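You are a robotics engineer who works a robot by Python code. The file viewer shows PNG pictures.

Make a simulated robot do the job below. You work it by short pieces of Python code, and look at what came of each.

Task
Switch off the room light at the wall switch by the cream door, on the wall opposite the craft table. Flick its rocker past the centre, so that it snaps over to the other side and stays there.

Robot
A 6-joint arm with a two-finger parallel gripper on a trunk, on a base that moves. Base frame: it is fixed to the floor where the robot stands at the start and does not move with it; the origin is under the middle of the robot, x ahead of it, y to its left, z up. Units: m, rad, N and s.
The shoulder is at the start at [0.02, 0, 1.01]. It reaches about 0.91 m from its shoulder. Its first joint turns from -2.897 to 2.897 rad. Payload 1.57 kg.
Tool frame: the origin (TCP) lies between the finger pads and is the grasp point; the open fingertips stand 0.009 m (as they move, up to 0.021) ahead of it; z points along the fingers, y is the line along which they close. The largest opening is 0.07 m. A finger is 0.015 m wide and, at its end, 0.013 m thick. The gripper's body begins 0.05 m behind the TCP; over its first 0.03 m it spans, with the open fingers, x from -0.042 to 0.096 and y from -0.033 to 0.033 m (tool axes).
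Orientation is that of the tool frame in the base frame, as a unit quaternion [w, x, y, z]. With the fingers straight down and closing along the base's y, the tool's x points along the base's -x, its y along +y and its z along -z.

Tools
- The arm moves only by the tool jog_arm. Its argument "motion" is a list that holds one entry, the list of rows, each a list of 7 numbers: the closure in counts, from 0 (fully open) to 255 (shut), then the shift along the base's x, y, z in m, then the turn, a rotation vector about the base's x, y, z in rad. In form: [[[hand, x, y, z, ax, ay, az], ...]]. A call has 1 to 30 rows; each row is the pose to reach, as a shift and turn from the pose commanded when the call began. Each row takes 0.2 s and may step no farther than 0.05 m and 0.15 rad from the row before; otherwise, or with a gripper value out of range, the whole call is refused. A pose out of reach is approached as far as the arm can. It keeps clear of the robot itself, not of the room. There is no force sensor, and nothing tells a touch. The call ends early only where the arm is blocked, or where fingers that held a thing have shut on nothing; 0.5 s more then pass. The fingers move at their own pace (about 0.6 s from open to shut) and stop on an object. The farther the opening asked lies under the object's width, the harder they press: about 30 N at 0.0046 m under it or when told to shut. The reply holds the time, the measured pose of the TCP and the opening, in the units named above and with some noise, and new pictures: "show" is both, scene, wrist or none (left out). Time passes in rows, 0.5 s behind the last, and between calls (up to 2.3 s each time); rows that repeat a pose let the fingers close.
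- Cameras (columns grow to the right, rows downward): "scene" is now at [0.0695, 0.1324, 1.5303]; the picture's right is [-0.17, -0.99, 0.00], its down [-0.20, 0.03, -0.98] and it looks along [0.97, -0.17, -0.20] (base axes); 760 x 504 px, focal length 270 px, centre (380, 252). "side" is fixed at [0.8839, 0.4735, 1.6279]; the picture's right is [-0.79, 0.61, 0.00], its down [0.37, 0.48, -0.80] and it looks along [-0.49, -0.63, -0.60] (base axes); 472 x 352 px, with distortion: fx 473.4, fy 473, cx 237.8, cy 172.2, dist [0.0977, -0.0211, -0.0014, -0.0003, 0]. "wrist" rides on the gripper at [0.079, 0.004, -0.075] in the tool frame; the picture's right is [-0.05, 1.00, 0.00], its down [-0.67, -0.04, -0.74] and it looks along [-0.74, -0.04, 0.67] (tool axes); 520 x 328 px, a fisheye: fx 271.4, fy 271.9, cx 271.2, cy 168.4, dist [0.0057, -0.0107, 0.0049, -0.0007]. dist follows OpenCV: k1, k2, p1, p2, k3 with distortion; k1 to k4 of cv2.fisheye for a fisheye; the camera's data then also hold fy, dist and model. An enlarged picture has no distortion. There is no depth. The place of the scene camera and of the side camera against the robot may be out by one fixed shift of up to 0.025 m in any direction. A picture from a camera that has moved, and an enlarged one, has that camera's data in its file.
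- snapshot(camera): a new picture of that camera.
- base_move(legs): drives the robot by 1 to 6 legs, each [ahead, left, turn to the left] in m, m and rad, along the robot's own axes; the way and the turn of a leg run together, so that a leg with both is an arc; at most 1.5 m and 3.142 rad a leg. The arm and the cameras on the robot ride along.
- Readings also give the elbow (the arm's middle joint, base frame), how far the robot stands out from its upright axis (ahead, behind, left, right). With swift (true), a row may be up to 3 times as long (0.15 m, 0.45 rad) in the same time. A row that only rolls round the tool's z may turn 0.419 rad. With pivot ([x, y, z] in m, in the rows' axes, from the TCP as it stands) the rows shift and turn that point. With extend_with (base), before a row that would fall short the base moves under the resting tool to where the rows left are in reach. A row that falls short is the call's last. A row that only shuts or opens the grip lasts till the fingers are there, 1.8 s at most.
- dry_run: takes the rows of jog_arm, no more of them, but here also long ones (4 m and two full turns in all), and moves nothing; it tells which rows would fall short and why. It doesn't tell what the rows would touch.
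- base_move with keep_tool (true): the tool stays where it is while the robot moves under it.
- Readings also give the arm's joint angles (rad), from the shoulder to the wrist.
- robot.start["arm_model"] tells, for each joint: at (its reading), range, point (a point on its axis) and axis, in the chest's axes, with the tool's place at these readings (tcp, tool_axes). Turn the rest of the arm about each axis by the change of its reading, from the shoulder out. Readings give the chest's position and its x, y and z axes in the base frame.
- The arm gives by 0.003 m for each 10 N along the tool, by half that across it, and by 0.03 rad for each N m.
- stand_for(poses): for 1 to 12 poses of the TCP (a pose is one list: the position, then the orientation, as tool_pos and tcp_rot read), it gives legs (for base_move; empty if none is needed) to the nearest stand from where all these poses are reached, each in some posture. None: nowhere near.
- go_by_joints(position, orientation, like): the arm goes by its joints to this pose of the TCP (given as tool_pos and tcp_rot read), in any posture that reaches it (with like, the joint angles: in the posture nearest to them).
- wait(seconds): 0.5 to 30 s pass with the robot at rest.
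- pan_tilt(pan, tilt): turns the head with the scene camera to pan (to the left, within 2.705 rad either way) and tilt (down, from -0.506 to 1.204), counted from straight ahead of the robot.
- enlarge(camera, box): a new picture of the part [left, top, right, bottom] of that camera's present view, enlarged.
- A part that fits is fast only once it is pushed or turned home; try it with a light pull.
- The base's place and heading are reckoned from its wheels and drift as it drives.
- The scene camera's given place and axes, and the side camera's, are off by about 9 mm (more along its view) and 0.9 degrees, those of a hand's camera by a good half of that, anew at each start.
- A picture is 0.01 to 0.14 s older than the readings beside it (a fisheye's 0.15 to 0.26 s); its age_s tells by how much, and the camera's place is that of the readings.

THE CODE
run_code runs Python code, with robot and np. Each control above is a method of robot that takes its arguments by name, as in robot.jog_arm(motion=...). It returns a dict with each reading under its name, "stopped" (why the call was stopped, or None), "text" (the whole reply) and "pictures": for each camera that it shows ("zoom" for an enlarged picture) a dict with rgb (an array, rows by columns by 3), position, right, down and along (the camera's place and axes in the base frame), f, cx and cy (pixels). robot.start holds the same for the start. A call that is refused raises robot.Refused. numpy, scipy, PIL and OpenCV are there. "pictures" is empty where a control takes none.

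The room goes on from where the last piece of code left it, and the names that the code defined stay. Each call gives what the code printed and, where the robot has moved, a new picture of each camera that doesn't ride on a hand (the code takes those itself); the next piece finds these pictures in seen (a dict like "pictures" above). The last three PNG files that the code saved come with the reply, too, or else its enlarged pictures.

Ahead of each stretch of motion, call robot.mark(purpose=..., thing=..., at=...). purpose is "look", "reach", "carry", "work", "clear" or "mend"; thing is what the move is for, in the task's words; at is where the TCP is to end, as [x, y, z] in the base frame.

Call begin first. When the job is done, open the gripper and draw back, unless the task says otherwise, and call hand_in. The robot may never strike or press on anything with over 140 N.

Request:
begin()

```text
The code runs in /workdir/runs/start0.
t: 0.0
tool_pos: [0.3929, -0.0867, 1.2978]
tcp_rot: [0.0, 0.0, 1.0, 0.0]
gripper_width: 0.0698
joint angles: [0.227, 0.01, 0.0, 1.33, 0.0, 1.799, -0.227]
elbow: [0.0603, -0.009, 1.3718]
robot x, y, heading: [0.0009, -0.0005, 0.0]
stands out: [0.44, 0.366, 0.318, 0.318]
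chest position: [-0.0003, 0.0009, 1.009]
chest axes: [[1.0, 0.0, -0.0008], [0.0, 1.0, -0.0005], [0.0008, 0.0005, 1.0]]
head pan, tilt: [-0.169, 0.201]
at 0 s; pictures: scene, side
```

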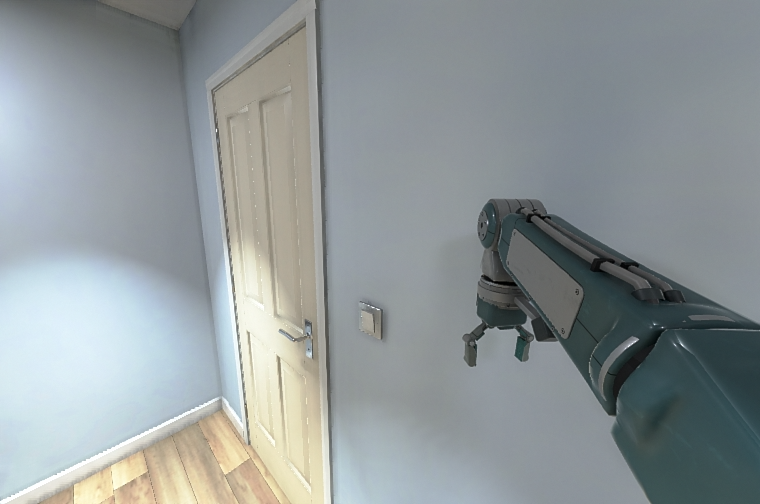

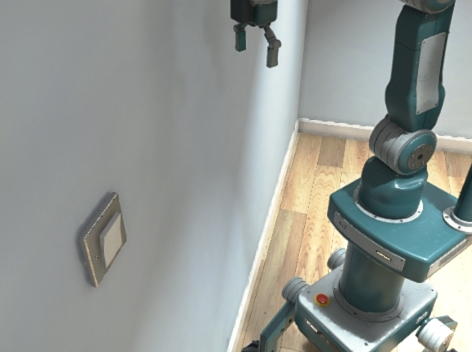

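```python
from PIL import Image
import json
s=robot.start
for k,v in s.items():
    if k not in('pictures',): print(k,v)
for k,p in s['pictures'].items():
    print(k,{a:b for a,b in p.items() if a!='rgb'})
z1=robot.enlarge(camera='scene',box=[340,290,400,350])
z2=robot.enlarge(camera='side',box=[55,180,165,300])
for z,n in((z1,'z1'),(z2,'z2')):
    p=z['pictures']['zoom'];print({a:b for a,b in p.items() if a!='rgb'},p['rgb'].shape)
    Image.fromarray(p['rgb']).save(n+'.png')
w=robot.snapshot(camera='wrist')
Image.fromarray(w['pictures']['wrist']['rgb']).save('w.png')
print({a:b for a,b in w['pictures']['wrist'].items() if a!='rgb'})
```

```text
stopped None
text t: 0.0
tool_pos: [0.3929, -0.0867, 1.2978]
tcp_rot: [0.0, 0.0, 1.0, 0.0]
gripper_width: 0.0698
joint angles: [0.227, 0.01, 0.0, 1.33, 0.0, 1.799, -0.227]
elbow: [0.0603, -0.009, 1.3718]
robot x, y, heading: [0.0009, -0.0005, 0.0]
stands out: [0.44, 0.366, 0.318, 0.318]
chest position: [-0.0003, 0.0009, 1.009]
chest axes: [[1.0, 0.0, -0.0008], [0.0, 1.0, -0.0005], [0.0008, 0.0005, 1.0]]
head pan, tilt: [-0.169, 0.201]
t 0.0
tool_pos [0.3929, -0.0867, 1.2978]
tcp_rot [0.0, 0.0, 1.0, 0.0]
gripper_width 0.0698
joint angles [0.227, 0.01, 0.0, 1.33, 0.0, 1.799, -0.227]
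elbow [0.0603, -0.009, 1.3718]
robot x, y, heading [0.0009, -0.0005, 0.0]
stands out [0.44, 0.366, 0.318, 0.318]
chest position [-0.0003, 0.0009, 1.009]
chest axes [[1.0, 0.0, -0.0008], [0.0, 1.0, -0.0005], [0.0008, 0.0005, 1.0]]
head pan, tilt [-0.169, 0.201]
arm_model {'at': [0.22777, 0.01065, 0.0, 1.33081, 0.0, 1.80031, -0.22759], 'range': [[-2.86234, 2.86234], [-1.46608, 2.05949], [0.0, 0.0], [0.03491, 2.56563], [-2.86234, 2.86234], [-2.00713, 2.00713], [-3.00197, 3.00197]], 'point': [[0.0193, -0.0004, -0.1664], [0.0192, -0.0005, 0.0011], [0.0202, -0.0008, 0.1098], [0.0597, -0.0101, 0.3629], [0.1599, -0.0333, 0.426], [0.3907, -0.0869, 0.4815], [0.3907, -0.0868, 0.4115]], 'axis': [[0.0008, 0.0005, -1.0], [0.2257, 0.9742, 0.0006], [0.0, 0.0, 0.0], [0.2257, 0.9742, 0.0006], [0.9485, -0.2199, 0.228], [0.2257, 0.9742, 0.0007], [0.0007, 0.0005, -1.0]], 'slides': [False, False, False, False, False, False, False], 'tcp': [0.3908, -0.0868, 0.2904], 'tool_axes': [[-1.0, 0.0001, -0.0007], [0.0001, 1.0, 0.0005], [0.0007, 0.0005, -1.0]]}
scene {'position': array([0.0695, 0.1324, 1.5303]), 'right': array([-1.693e-01, -9.856e-01,  6.000e-04]), 'down': array([-0.197 ,  0.0333, -0.9798]), 'along': array([ 0.9657, -0.166 , -0.1998]), 'f': 270.4, 'cx': 380.0, 'cy': 252.0, 'age_s': 0.11}
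wrist {'position': array([ 0.3148, -0.0797,  1.3723]), 'right': array([5.350e-02, 9.986e-01, 4.000e-04]), 'down': array([ 0.6671, -0.036 ,  0.7442]), 'along': array([ 0.7431, -0.0395, -0.6681]), 'f': 271.4, 'cx': 271.2, 'cy': 168.4, 'fy': 271.9, 'dist': array([ 0.0057, -0.0107,  0.0049, -0.0007]), 'model': 'fisheye', 'age_s': 0.18}
side {'position': array([0.8839, 0.4735, 1.6279]), 'right': array([-0.7908,  0.6121,  0.    ]), 'down': array([ 0.3683,  0.4758, -0.7987]), 'along': array([-0.4889, -0.6316, -0.6017]), 'f': 473.4, 'cx': 237.8, 'cy': 172.2, 'fy': 473.0, 'dist': array([ 0.0977, -0.0211, -0.0014, -0.0003,  0.    ]), 'model': 'radial', 'age_s': 0.113}
{'position': array([0.0695, 0.1324, 1.5303]), 'right': array([-1.693e-01, -9.856e-01,  6.000e-04]), 'down': array([-0.197 ,  0.0333, -0.9798]), 'along': array([ 0.9657, -0.166 , -0.1998]), 'f': 2271.4, 'cx': 464.0, 'cy': -319.2, 'age_s': 0.11} (504, 760, 3)
{'position': array([0.8839, 0.4735, 1.6279]), 'right': array([-0.7908,  0.6121,  0.    ]), 'down': array([ 0.3683,  0.4758, -0.7987]), 'along': array([-0.4889, -0.6316, -0.6017]), 'f': 1394.6, 'cx': 607.7, 'cy': -23.1, 'age_s': 0.113} (351, 472, 3)
{'position': array([ 0.3148, -0.0797,  1.3723]), 'right': array([5.350e-02, 9.986e-01, 4.000e-04]), 'down': array([ 0.6671, -0.036 ,  0.7442]), 'along': array([ 0.7431, -0.0395, -0.6681]), 'f': 271.4, 'cx': 271.2, 'cy': 168.4, 'fy': 271.9, 'dist': array([ 0.0057, -0.0107,  0.0049, -0.0007]), 'model': 'fisheye', 'age_s': 0.18}
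at 0 s; pictures: z1.png, z2.png, w.png
```

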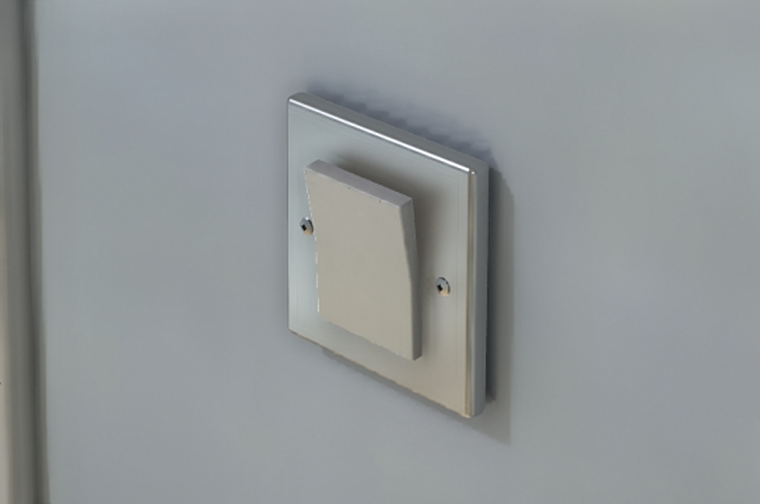

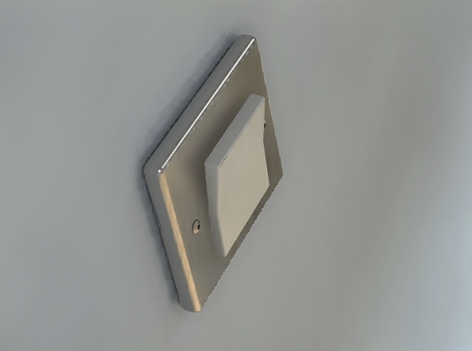

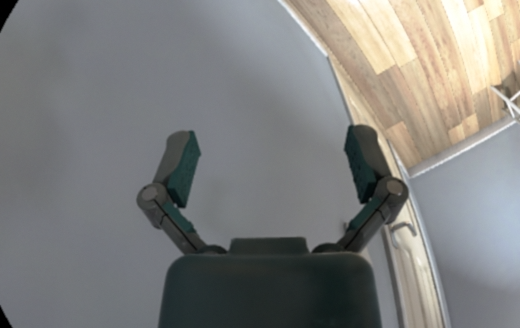

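```python
def ray(p,u,v):
    d=np.array(p['along'])+np.array(p['right'])*(u-p['cx'])/p['f']+np.array(p['down'])*(v-p['cy'])/p.get('fy',p['f'])
    return np.array(p['position']),d/np.linalg.norm(d)
def tri(rs):
    A=np.zeros((3,3));b=np.zeros(3)
    for o,d in rs:
        M=np.eye(3)-np.outer(d,d);A+=M;b+=M@o
    x=np.linalg.solve(A,b)
    return x,[np.linalg.norm(np.cross(x-o,d)) for o,d in rs]
P1=z1['pictures']['zoom'];P2=z2['pictures']['zoom']
c={'TL':((289,98),(160,171)),'TR':((473,172),(254,39)),'BL':((289,329),(198,311)),'BR':((470,418),(283,177)),
'rTL':((305,168),(219,166)),'rTR':((401,206),(265,97)),'rBL':((320,317),(224,257)),'rBR':((415,359),(270,183)),'sL':((305,226),(196,226))}
X={}
for k,(a,b) in c.items():
    X[k],e=tri([ray(P1,*a),ray(P2,*b)]);print(k,X[k].round(4),np.round(e,4))
for a,b in(('TL','TR'),('BL','BR'),('TL','BL'),('TR','BR'),('rTL','rTR'),('rTL','rBL')):
    print(a,b,(X[b]-X[a]).round(4),np.linalg.norm(X[b]-X[a]))
Image.fromarray(s['pictures']['scene']['rgb']).resize((1520,1008),Image.LANCZOS).save('sc.png')
Image.fromarray(s['pictures']['side']['rgb']).resize((1416,1056),Image.LANCZOS).save('si.png')
```

```text
TL [0.7848 0.0669 1.244 ] [0.0026 0.0026]
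TR [0.7199 0.0156 1.2427] [0.0033 0.0033]
BL [0.7844 0.0675 1.1612] [0.0034 0.0034]
BR [0.7191 0.0164 1.1596] [0.0032 0.0032]
rTL [0.7612 0.0638 1.2294] [0.0031 0.0031]
rTR [0.7277 0.0372 1.2292] [0.003 0.003]
rBL [0.7661 0.0587 1.1742] [0.0034 0.0034]
rBR [0.731  0.032  1.1753] [0.0035 0.0035]
sL [0.7753 0.0625 1.2027] [0.0033 0.0033]
TL TR [-0.065  -0.0513 -0.0014] 0.08282112541631671
BL BR [-0.0653 -0.0511 -0.0017] 0.0828923969415848
TL BL [-0.0004  0.0005 -0.0828] 0.08279886109555541
TR BR [-0.0007  0.0008 -0.0831] 0.08308432660939645
rTL rTR [-0.0334 -0.0266 -0.0003] 0.04275474721368337
rTL rBL [ 0.0049 -0.0051 -0.0552] 0.05565980612815702
at 0 s; pictures: sc.png, si.png
```

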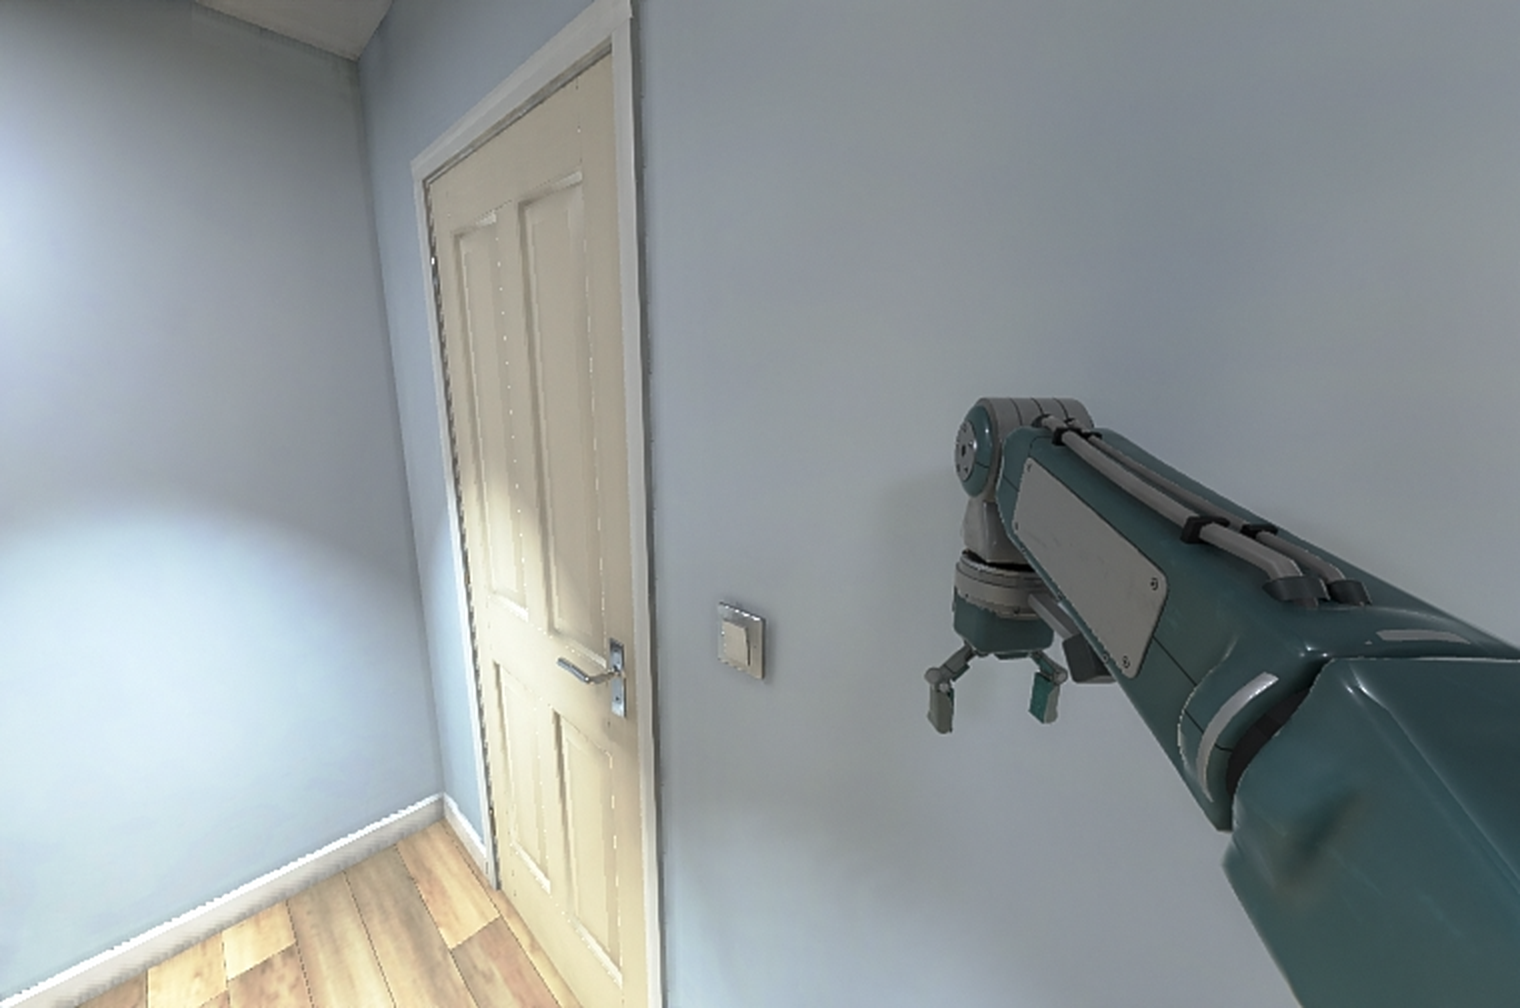

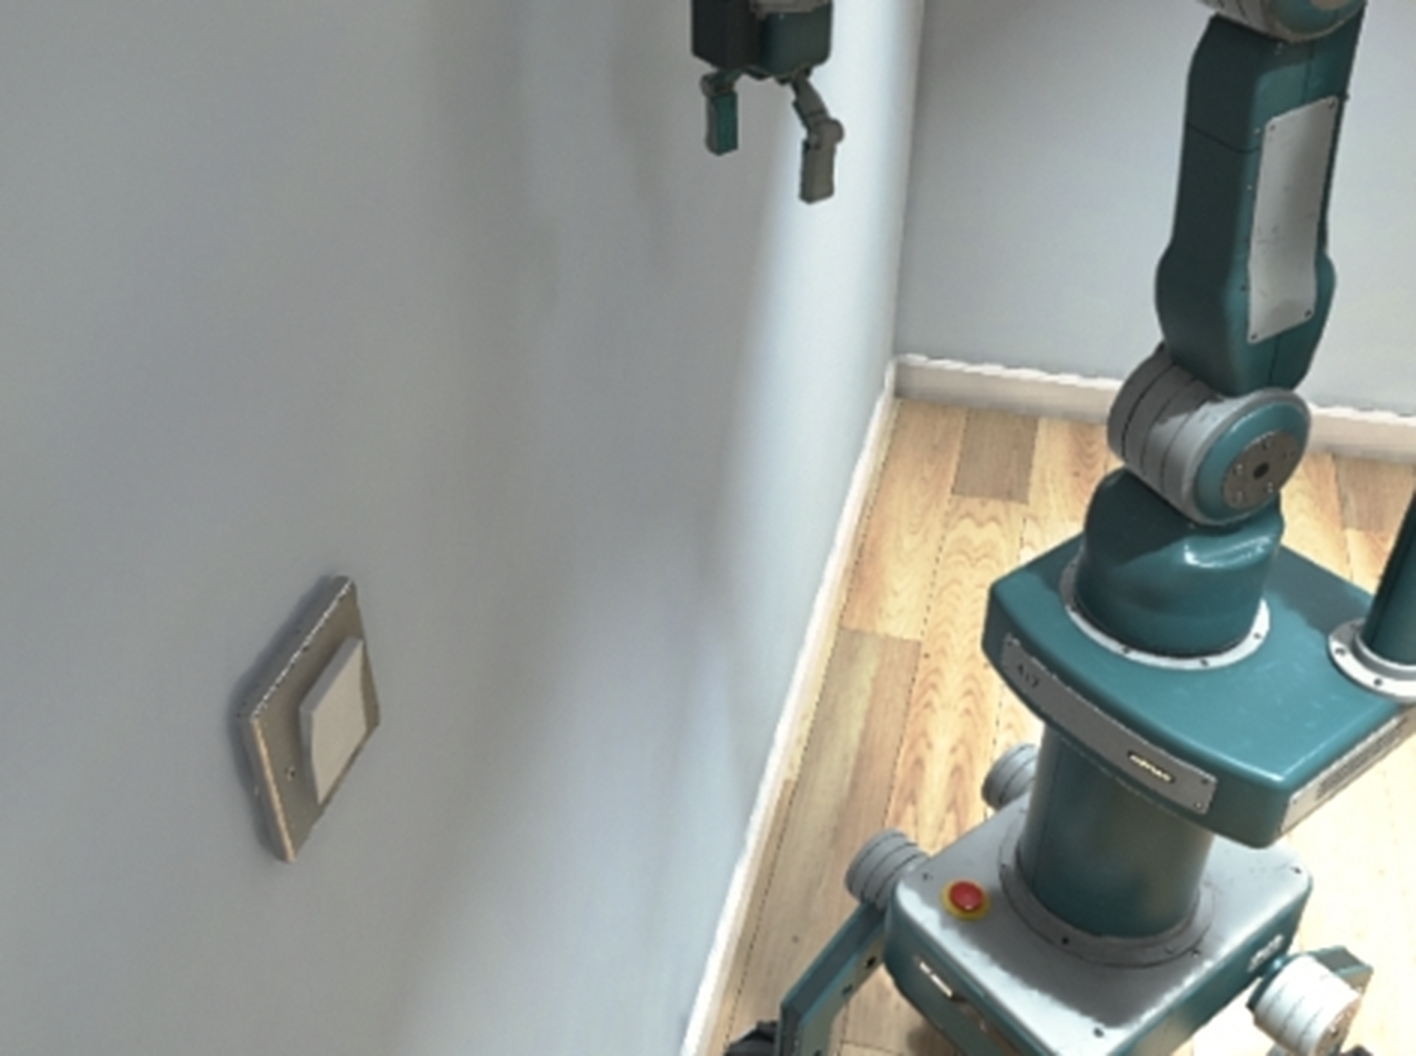

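```python
from scipy.spatial.transform import Rotation as R, Slerp
import cv2
def proj(p,x):
    d=np.array(x)-p['position'];z=d@p['along']
    return np.array([p['cx']+p['f']*(d@p['right'])/z,p['cy']+p.get('fy',p['f'])*(d@p['down'])/z])
def Rq(q): return R.from_quat([q[1],q[2],q[3],q[0]])
f1=robot.enlarge(camera='scene',box=[450,310,550,376])['pictures']['zoom']
f2=robot.enlarge(camera='side',box=[205,0,305,75])['pictures']['zoom']
p0=np.array(s['tool_pos']);R0=Rq(s['tcp_rot'])
for p,nm in((f1,'f1'),(f2,'f2')):
    im=p['rgb'].copy()
    for sy in(-1,1):
        for xx in(-.0075,.0075):
            for yy in(.035,.048):
                u=proj(p,p0+R0.apply([xx,sy*yy,.009]));cv2.circle(im,tuple(int(round(a)) for a in u),2,(255,0,0),-1)
    Image.fromarray(im).save(nm+'.png')
t=(X['TL']+X['BL']-X['TR']-X['BR']);t[2]=0;t/=np.linalg.norm(t)
n=np.array([t[1],-t[0],0]);up=np.array([0,0,1.])
C=(X['TL']+X['BL']+X['TR']+X['BR'])/4
print(t,n,C)
for k in X: print(k,np.round([(X[k]-C)@t,(X[k]-C)@n,(X[k]-C)[2]],4))
R1=R.from_matrix(np.c_[-up,np.cross(n,-up),n])
pre=C+up*.018-n*(.012+.021+.05)
rv=(R1*R0.inv()).as_rotvec();print(pre,rv,np.linalg.norm(rv))
N=18
rows=[]
for i in range(1,N+1):
    a=i/N
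    rows.append([255*min(1,a*1.5),*((pre-p0)*a),*(rv*a)])
print(robot.dry_run(motion=[rows])['text'])
```

```text
[0.78630046 0.61784431 0.        ] [ 0.61784431 -0.78630046  0.        ] [0.7520657  0.04162202 1.20188865]
TL [0.0414 0.0003 0.0422]
TR [-0.0414  0.0005  0.0408]
BL [ 0.0414 -0.0003 -0.0406]
BR [-0.0415 -0.0005 -0.0423]
rTL [ 0.0209 -0.0118  0.0276]
rTR [-0.0219 -0.0115  0.0273]
rBL [ 0.0216 -0.0047 -0.0276]
rBR [-0.0225 -0.0055 -0.0266]
sL [ 0.0312 -0.0021  0.0008]
[0.70078462 0.10688495 1.21988865] [-0.70615707 -1.45294611 -0.70615707] 1.7630564355149907
every row is in reach
at 0 s; pictures: scene, side, f1.png, f2.png
```

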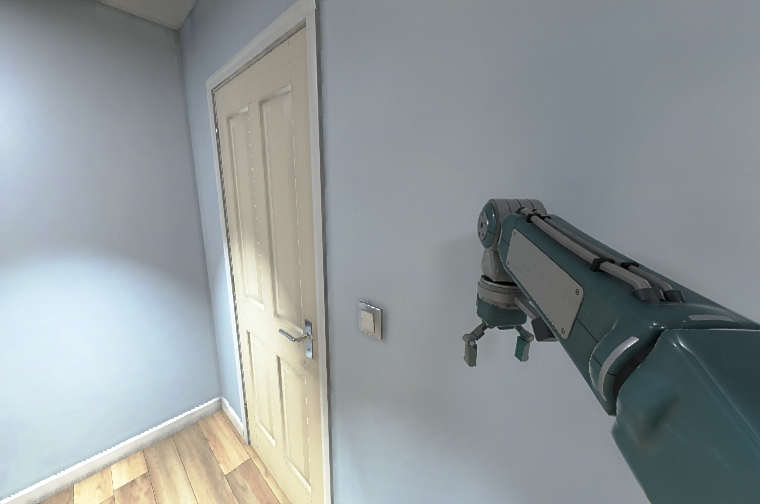

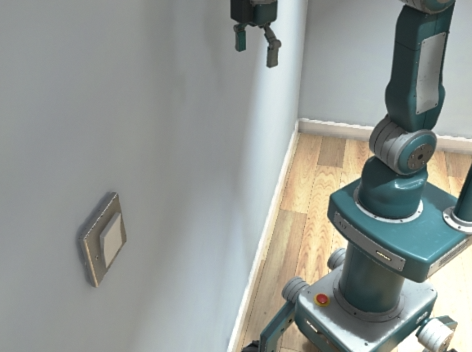

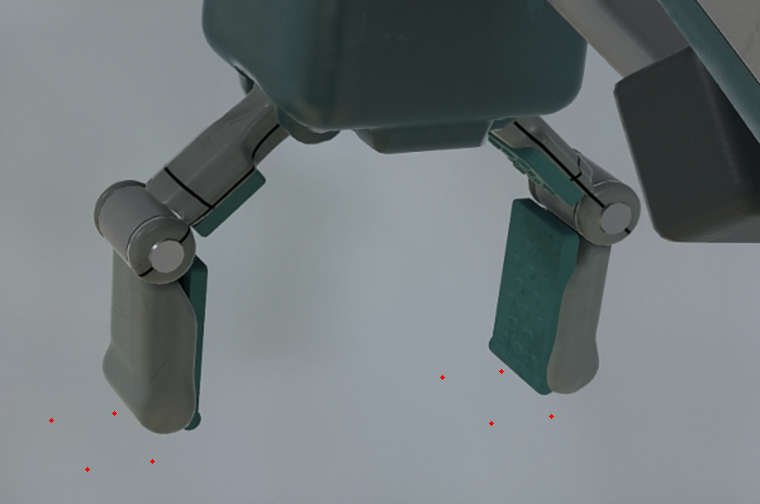

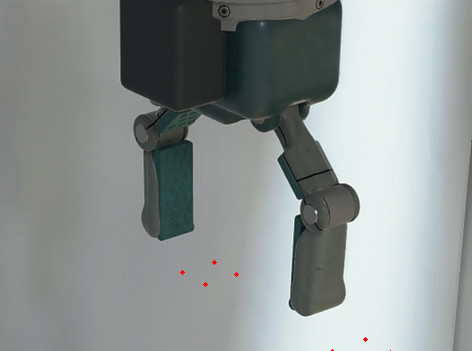

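```python
offs=[]
for a,b,tr in(((491,348),(160,240),[.0075,-.035,-.009]),((545,394),(194,231),[-.0075,-.035,-.009])):
    x,e=tri([ray(f1,*a),ray(f2,*b)]);o=p0+tr-x;offs.append(o);print(x,e,o)
off=np.mean(offs,0);print('off',off,off@t,off@n)
C1=C+off;print(C1)
# kinematics
am=s['arm_model']
def fk(q):
    Rr=R.identity();T=np.zeros(3);pts=[]
    for i in range(7):
        ax=np.array(am['axis'][i]);pt=np.array(am['point'][i])
        pts.append(Rr.apply(pt)+T)
        Ri=R.from_rotvec(ax*(q[i]-am['at'][i]))
        T=T+Rr.apply(pt-Ri.apply(pt));Rr=Rr*Ri
    ch=np.array(s['chest position'])
    return Rr.apply(am['tcp'])+T+ch,Rr*R.from_matrix(np.array(am['tool_axes']).T),np.array(pts)+ch
from scipy.optimize import least_squares
def ik(p,Rt,q0):
    def f(q):
        a,b,_=fk(q);return np.r_[a-p,.3*(b*Rt.inv()).as_rotvec(),1e-4*(q-q0)]
    return least_squares(f,q0).x
pre=C1+up*.018-n*(.012+.021+.05)
q=np.array(s['joint angles'])
N=18;rows=[]
for i in range(1,N+1):
    u=i/N;a=u*u*(3-2*u)*.8+.2*u
    d=(pre-p0)*a-n*.035*np.sin(np.pi*a)
    rows.append([float(round(255*min(1,u*1.5))),*d,*(rv*a)])
    q=ik(p0+d,R.from_rotvec(rv*a)*R0,q);_,_,pts=fk(q)
    print(i,q.round(2),'tcp gap',round((C1-p0-d)@n,3),'wrist',round((C1-pts[5])@n,3))
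print(ik(pre+n*.07,R1,q).round(2))
print(robot.dry_run(motion=[rows+[[255,*(pre+n*.07-p0),*rv]]])['text'])
```

```text
[ 0.40502502 -0.13804273  1.29600738] [np.float64(0.005502370253832834), np.float64(0.005502370253833027)] [-0.00462502  0.01634273 -0.00720738]
[ 0.38921737 -0.13819031  1.29568681] [np.float64(0.005189464771806449), np.float64(0.005189464771806665)] [-0.00381737  0.01649031 -0.00688681]
off [-0.00422119  0.01641652 -0.00704709] 0.00682372669502046 -0.015516358986971283
[0.7478445  0.05803854 1.19484156]
1 [ 0.21  0.01  0.    1.34 -0.01  1.76 -0.2 ] tcp gap 0.107 wrist 0.112
2 [ 0.17 -0.01 -0.    1.37 -0.02  1.7  -0.14] tcp gap 0.11 wrist 0.124
3 [ 0.12 -0.02 -0.    1.4  -0.05  1.62 -0.07] tcp gap 0.113 wrist 0.139
4 [ 0.06 -0.04 -0.    1.44 -0.1   1.53  0.04] tcp gap 0.118 wrist 0.159
5 [-0.01 -0.05 -0.    1.48 -0.17  1.42  0.16] tcp gap 0.122 wrist 0.18
6 [-0.09 -0.05  0.    1.52 -0.27  1.32  0.31] tcp gap 0.126 wrist 0.203
7 [-0.17 -0.03  0.    1.55 -0.4   1.22  0.48] tcp gap 0.129 wrist 0.225
8 [-0.25 -0.    0.    1.57 -0.55  1.15  0.68] tcp gap 0.13 wrist 0.245
9 [-0.31  0.05  0.    1.58 -0.72  1.1   0.89] tcp gap 0.129 wrist 0.262
10 [-0.36  0.11 -0.    1.57 -0.89  1.08  1.09] tcp gap 0.126 wrist 0.275
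11 [-0.4   0.19  0.    1.54 -1.06  1.09  1.28] tcp gap 0.122 wrist 0.284
12 [-0.43  0.28  0.    1.5  -1.21  1.12  1.44] tcp gap 0.116 wrist 0.288
13 [-0.44  0.37 -0.    1.44 -1.33  1.17  1.57] tcp gap 0.109 wrist 0.289
14 [-0.45  0.46 -0.    1.36 -1.43  1.22  1.67] tcp gap 0.102 wrist 0.288
15 [-0.45  0.55 -0.    1.28 -1.5   1.27  1.74] tcp gap 0.095 wrist 0.284
16 [-0.45  0.62 -0.    1.2  -1.56  1.32  1.78] tcp gap 0.09 wrist 0.28
17 [-0.45  0.68 -0.    1.13 -1.6   1.35  1.8 ] tcp gap 0.085 wrist 0.276
18 [-0.45  0.71 -0.    1.09 -1.62  1.36  1.81] tcp gap 0.083 wrist 0.274
[-0.35  0.78  0.    0.97 -1.63  1.26  1.76]
every row is in reach
at 0 s; pictures: scene, side
```

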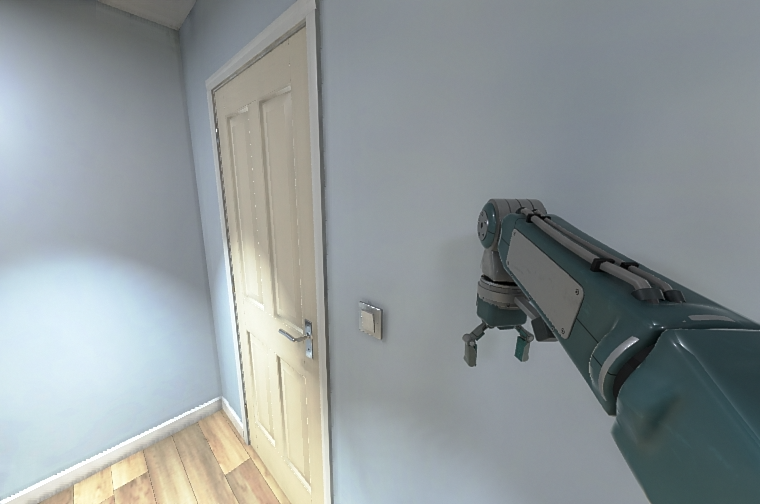

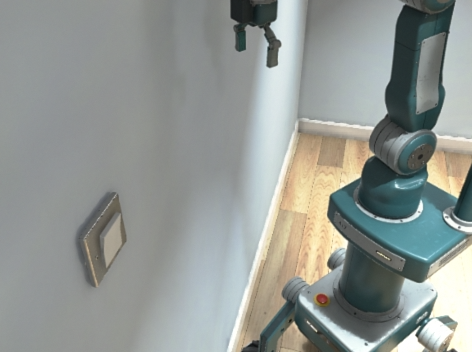

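```python
robot.mark(purpose='reach',thing='rocker of the wall switch',at=[float(v) for v in pre])
r=robot.jog_arm(motion=[[[float(v) for v in w] for w in rows]],show='wrist');print(r['text'])
W=robot.snapshot(camera='wrist')['pictures']['wrist']
Image.fromarray(W['rgb']).resize((1040,656),Image.LANCZOS).save('w.png')
g1=robot.enlarge(camera='scene',box=[310,290,400,350])['pictures']['zoom']
g2=robot.enlarge(camera='side',box=[65,185,215,300])['pictures']['zoom']
Image.fromarray(g1['rgb']).resize((1520,1008),Image.LANCZOS).save('g1.png')
Image.fromarray(g2['rgb']).resize((g2['rgb'].shape[1]*3,g2['rgb'].shape[0]*3),Image.LANCZOS).save('g2.png')
```

```text
t: 4.6
tool_pos: [0.6956, 0.1246, 1.2152]
tcp_rot: [0.635, 0.308, 0.637, -0.311]
gripper_width: 0.0002
joint angles: [-0.456, 0.7, 0.0, 1.105, -1.62, 1.365, 1.806]
elbow: [0.2555, 0.1145, 1.2616]
joints allow a turn about the tool's z of: [1.047, -4.712]
robot x, y, heading: [0.0009, -0.0005, 0.0]
stands out: [0.717, 0.365, 0.334, 0.318]
chest position: [0.0003, 0.0027, 1.0092]
chest axes: [[1.0, 0.0, -0.0016], [0.0, 1.0, -0.0017], [0.0016, 0.0017, 1.0]]
head pan, tilt: [-0.169, 0.201]
at 5 s; pictures: scene, side, w.png, g1.png, g2.png
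```

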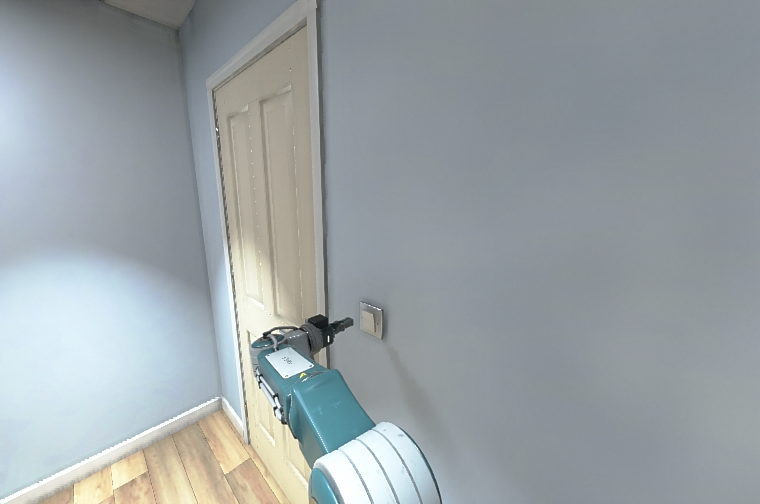

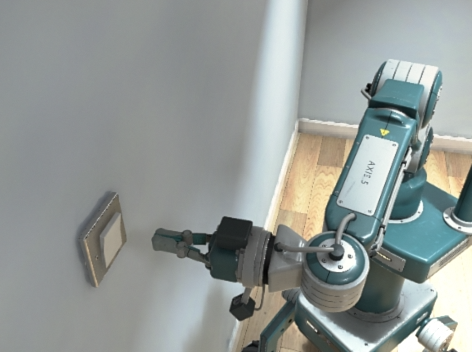

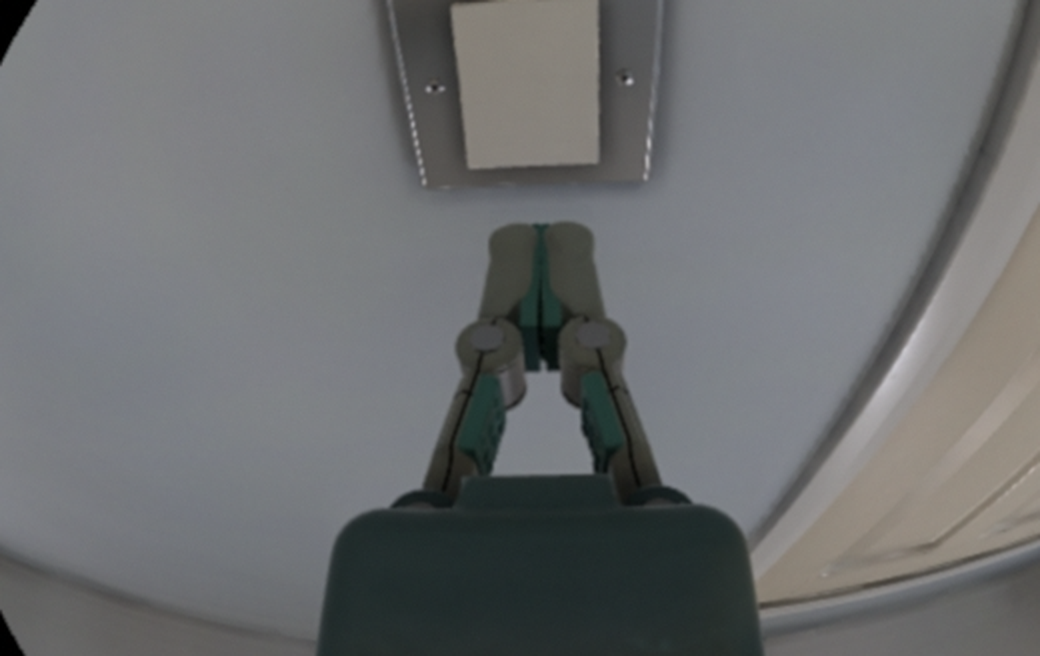

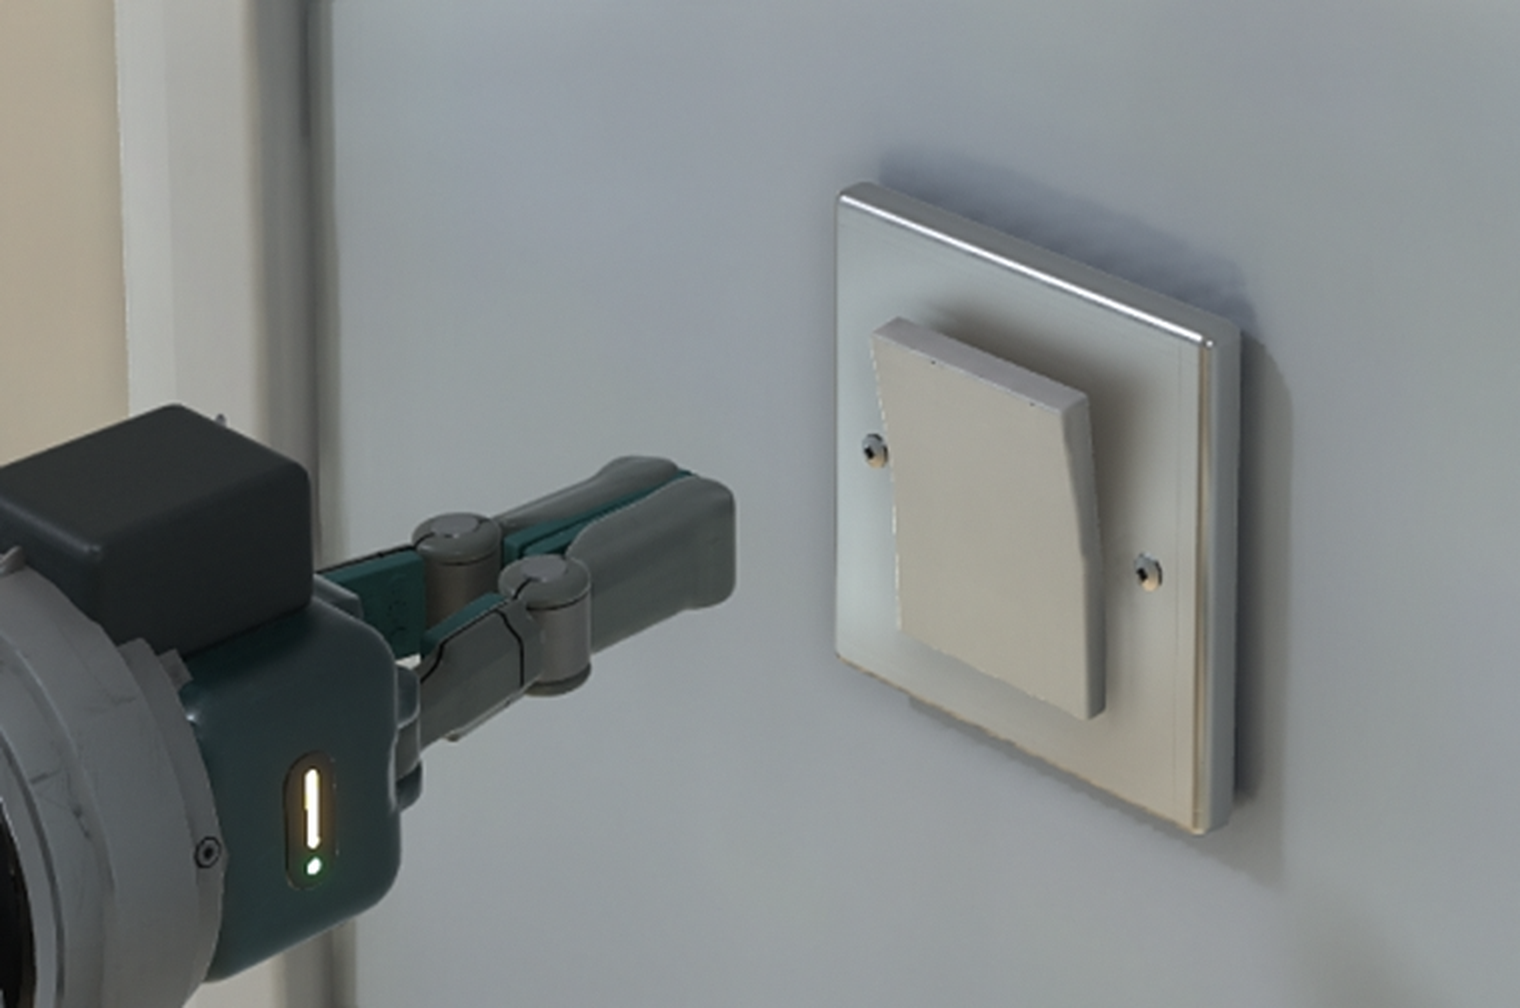

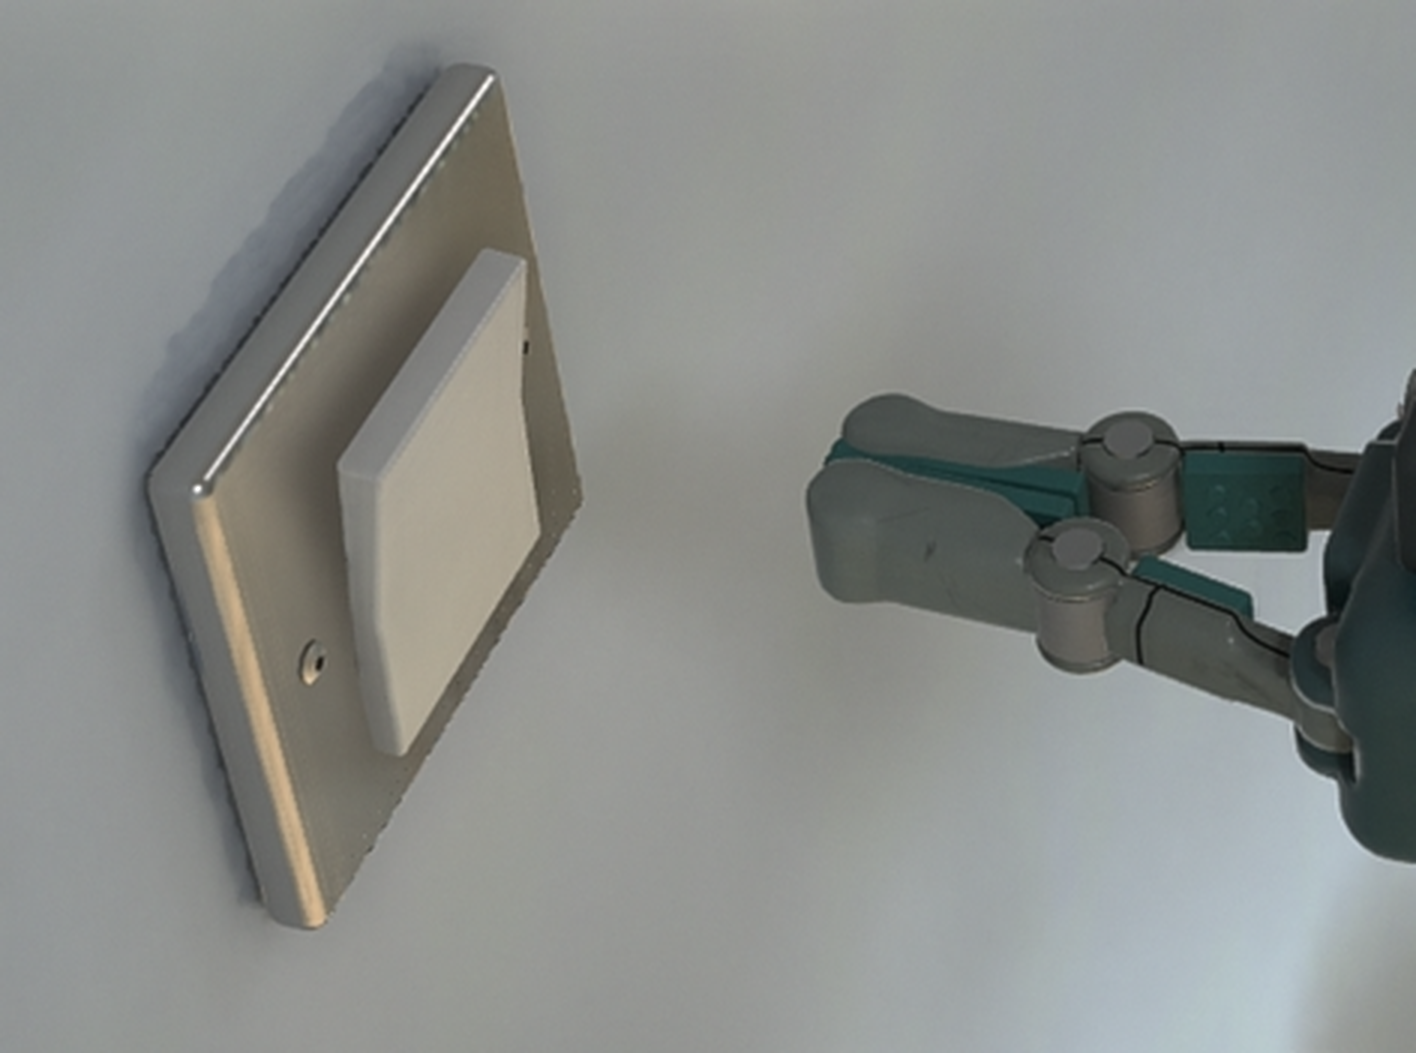

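```python
def T2(a,b): return tri([ray(g1,a[0]/2,a[1]/2),ray(g2,b[0]/3,b[1]/3)])
cc={'tip top':((692,472),(835,447)),'kL':((456,524),(1077,548)),'kR':((545,570),(1128,438)),'rTL':((873,335),(379,477)),'rTR':((1062,410),(526,261)),'rBL':((901,631),(404,754)),'rBR':((1088,719),(541,534)),'TL':((841,198),(203,490)),'TR':((1209,343),(493,75))}
Y={}
for k,(a,b) in cc.items():
    x,e=T2(a,b);Y[k]=x;print(k,np.round([(x-C)@t,(x-C)@n,(x-C)[2]],4),np.round(e,4))
# wrist check
K=np.array([[W['f'],0,W['cx']],[0,W['fy'],W['cy']],[0,0,1]])
uv=np.array([[599,163],[468,169],[451,4],[626,78],[435,88],[647,181],[424,186]])/2.
nn=cv2.fisheye.undistortPoints(uv.reshape(-1,1,2),K,np.array(W['dist'])).reshape(-1,2)
loc=np.array([[.0215,-.012,.0275],[-.0215,-.012,.0275],[-.0215,-.005,-.0275],[.0305,-.002,0],[-.0305,-.002,0],[.0415,0,.0415],[-.0415,0,.0415]])
rs=[]
for (a,b),l in zip(nn,loc):
    d=W['along']+a*W['right']+b*W['down'];rs.append((W['position']-(l[0]*t+l[1]*n+l[2]*up),d/np.linalg.norm(d)))
Cw,e=tri(rs);p=np.array(r['tool_pos']);print(Cw,np.round(e,4),'tcp rel',(p-Cw)@t,(p-Cw)@n,(p-Cw)[2])
```

```text
tip top [ 0.0029 -0.0666  0.0283] [0.0031 0.0031]
kL [ 0.0132 -0.1034  0.0295] [0.003 0.003]
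kR [-0.007  -0.1034  0.0292] [0.0033 0.0033]
rTL [ 0.0212 -0.0112  0.0271] [0.003 0.003]
rTR [-0.0214 -0.0115  0.0272] [0.0029 0.0029]
rBL [ 0.0212 -0.0052 -0.0272] [0.0033 0.0033]
rBR [-0.0217 -0.0054 -0.0274] [0.0034 0.0034]
TL [0.0409 0.0003 0.0415] [0.0025 0.0025]
TR [-0.0416  0.0005  0.0408] [0.0033 0.0033]
[0.75400659 0.04870703 1.19875564] [0.0004 0.0004 0.0005 0.001  0.0007 0.0009 0.0012] tcp rel 0.0009649091627907427 -0.09576085570390887 0.016444355134185518
at 5 s; pictures: none, as the robot has not moved
```

```python
side=-.002*t-.002*up
ds=[.006,.018,.031,.042,.049,.053,.056,.0585,.061,.0625]
rows=[[255.,*[float(v) for v in n*d+side*min(1,d/.042)],0.,0.,0.] for d in ds]
goal=pre+n*ds[-1]+side
robot.mark(purpose='work',thing='rocker of the wall switch',at=[float(v) for v in goal])
r2=robot.jog_arm(motion=[rows],show='wrist');print(r2['text'])
print((np.array(r2['tool_pos'])-p)@n)
def looks():
    global g1,g2
    g1=robot.enlarge(camera='scene',box=[310,290,400,350])['pictures']['zoom']
    g2=robot.enlarge(camera='side',box=[65,185,215,300])['pictures']['zoom']
    Image.fromarray(g1['rgb']).resize((1520,1008),Image.LANCZOS).save('g1.png')
    Image.fromarray(g2['rgb']).resize((g2['rgb'].shape[1]*3,g2['rgb'].shape[0]*3),Image.LANCZOS).save('g2.png')
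looks()
```

```text
t: 6.8
tool_pos: [0.7302, 0.0779, 1.2119]
tcp_rot: [0.635, 0.307, 0.637, -0.31]
gripper_width: 0.0002
joint angles: [-0.363, 0.745, 0.0, 1.03, -1.634, 1.274, 1.782]
elbow: [0.2773, 0.098, 1.2532]
joints allow a turn about the tool's z of: [1.222, -4.712]
robot x, y, heading: [0.0008, -0.0004, 0.0]
stands out: [0.752, 0.365, 0.318, 0.318]
chest position: [0.0026, 0.002, 1.0089]
chest axes: [[1.0, 0.0003, -0.0011], [-0.0003, 1.0, -0.002], [0.0011, 0.002, 1.0]]
head pan, tilt: [-0.169, 0.201]
0.05809764447425475
at 7 s; pictures: scene, side, g1.png, g2.png
```

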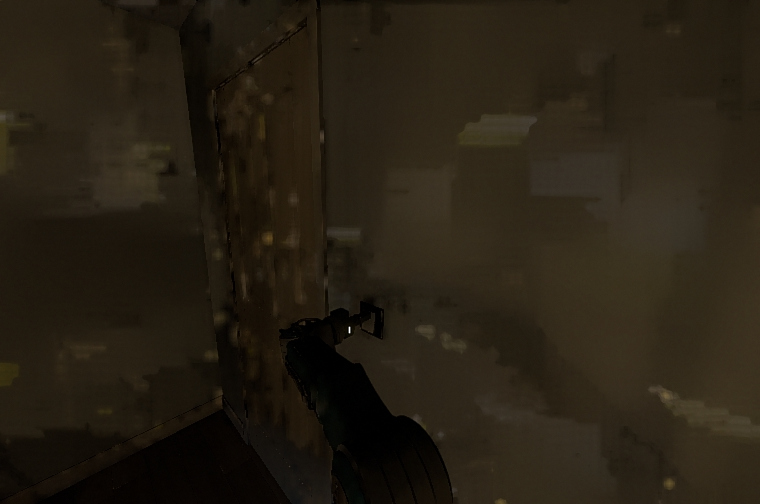

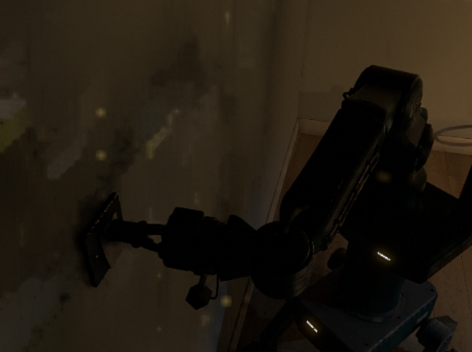

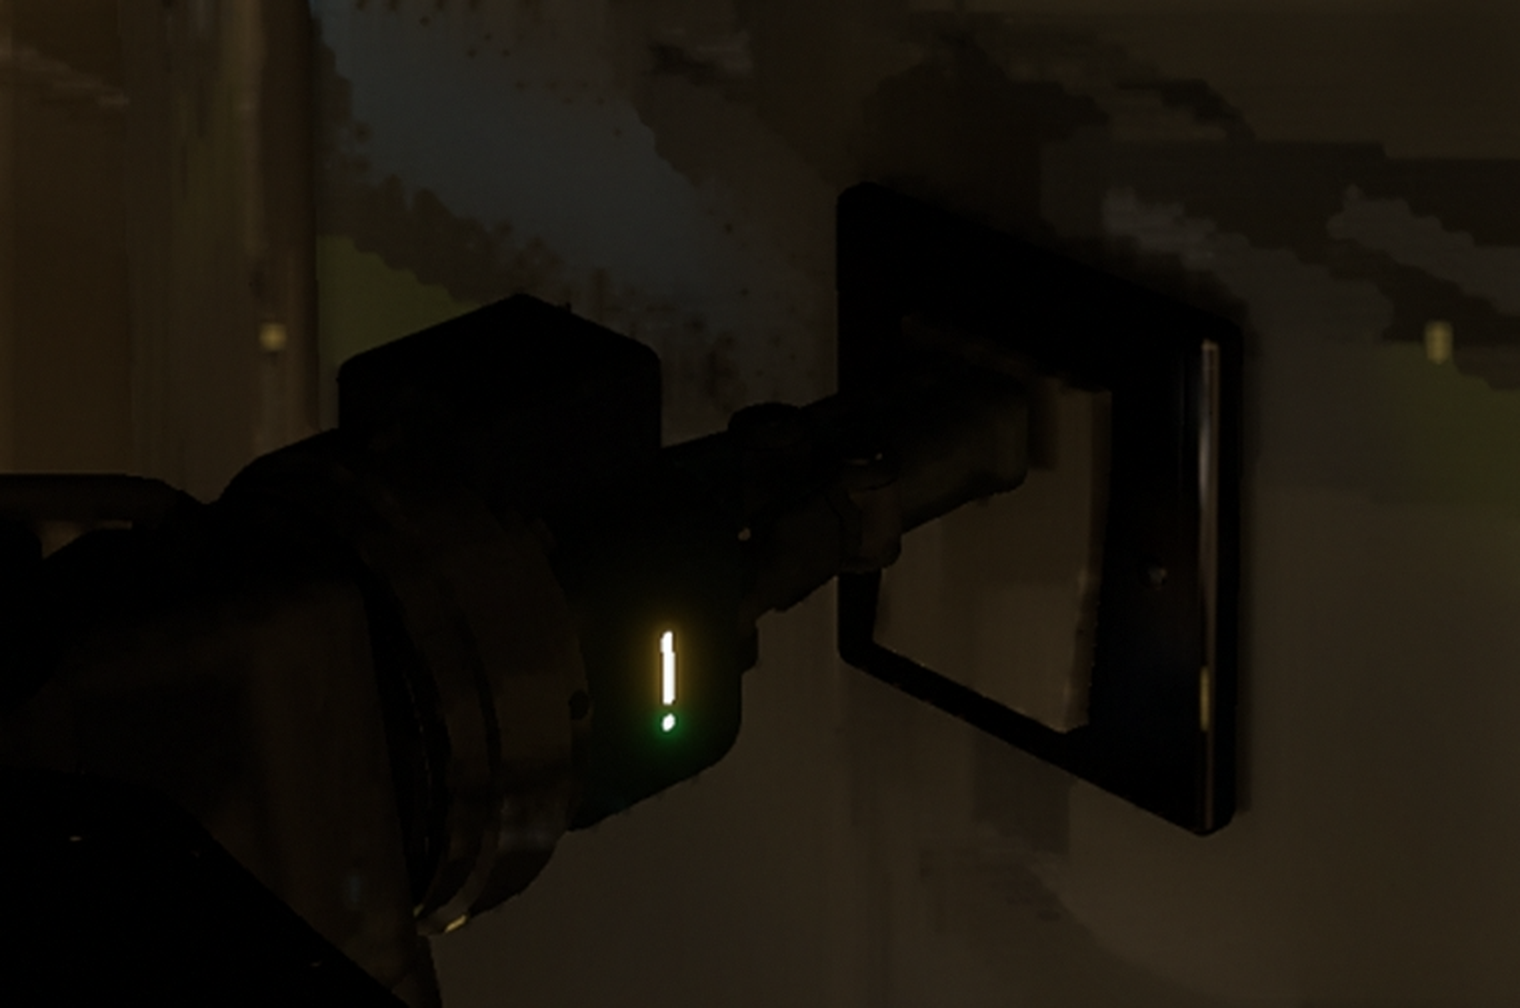

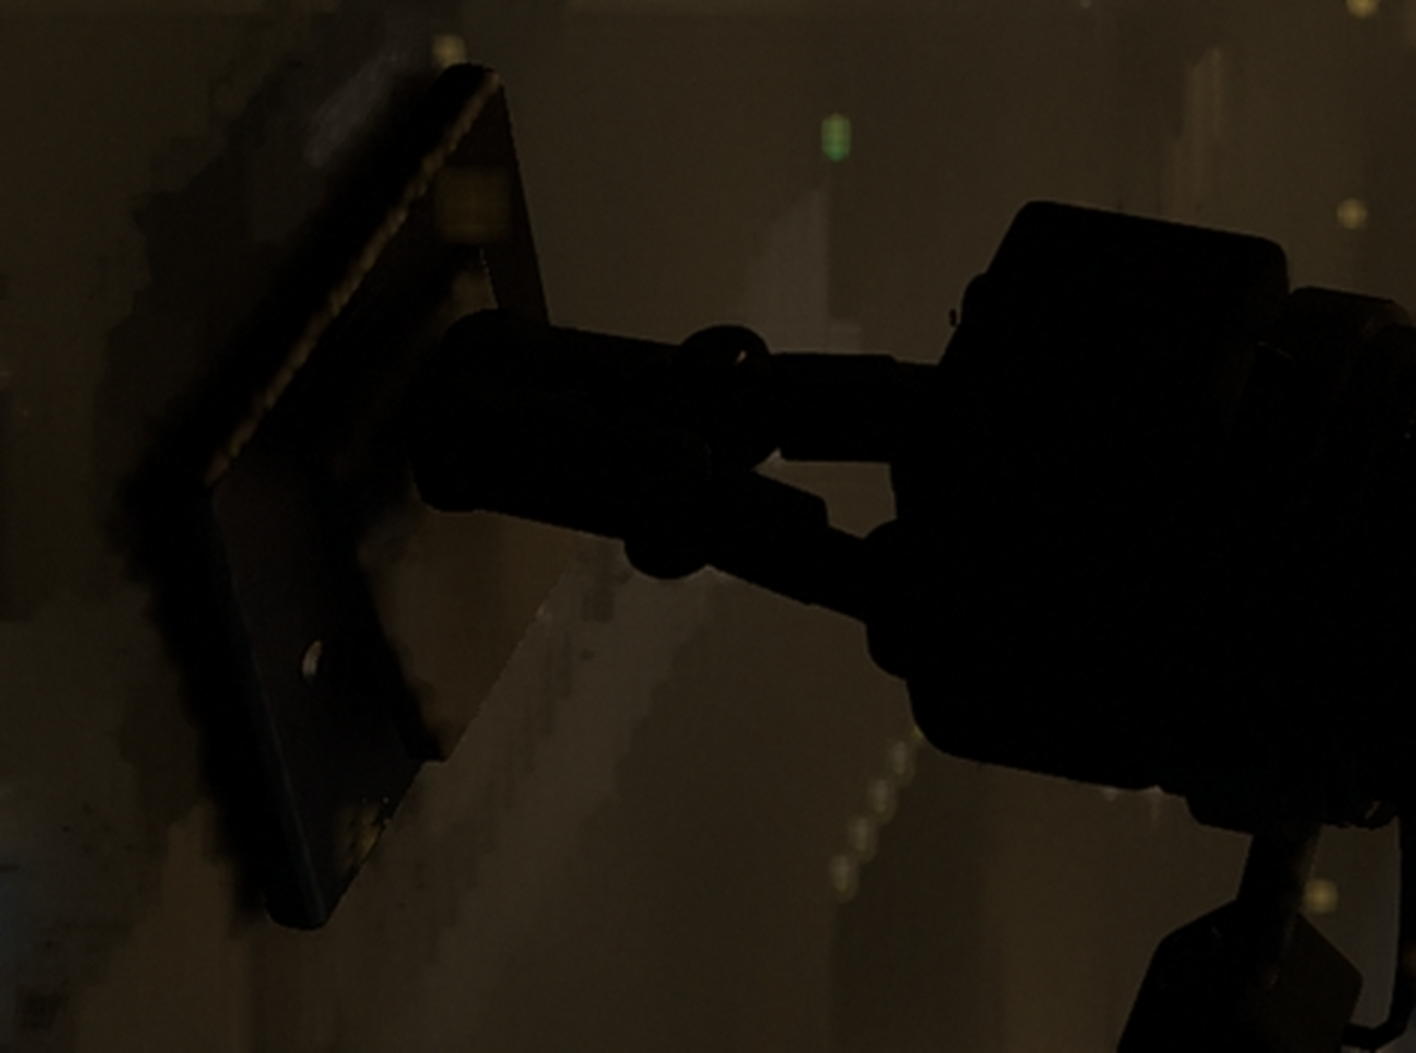

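```python
ds=[.008,.025,.05,.078,.103,.121,.13];hs=[255,255,190,120,50,0,0]
rows=[[float(h),*[float(v) for v in -n*d],0.,0.,0.] for d,h in zip(ds,hs)]
dr=robot.dry_run(motion=[rows])['text'];print(dr)
if 'every row is in reach' in dr:
    robot.mark(purpose='clear',thing='rocker of the wall switch',at=[float(v) for v in goal-n*ds[-1]])
    r3=robot.jog_arm(motion=[rows]);print(r3['text'])
    looks()
    for g,nm in((g1,'g1'),(g2,'g2')):
        Image.fromarray((np.clip(g['rgb']/70.,0,1)**.6*255).astype(np.uint8)).save(nm+'.png')
```

```text
every row is in reach
t: 8.6
tool_pos: [0.6535, 0.1754, 1.2121]
tcp_rot: [0.636, 0.309, 0.636, -0.31]
gripper_width: 0.0701
joint angles: [-0.562, 0.658, 0.0, 1.182, -1.599, 1.475, 1.843]
elbow: [0.2338, 0.1347, 1.2743]
joints allow a turn about the tool's z of: [1.047, -4.712]
robot x, y, heading: [0.0009, -0.0005, 0.0]
stands out: [0.695, 0.365, 0.386, 0.318]
chest position: [0.0029, 0.0018, 1.0089]
chest axes: [[1.0, 0.0, -0.0015], [0.0, 1.0, -0.0019], [0.0015, 0.0019, 1.0]]
head pan, tilt: [-0.169, 0.201]
at 9 s; pictures: scene, side, g1.png, g2.png
```

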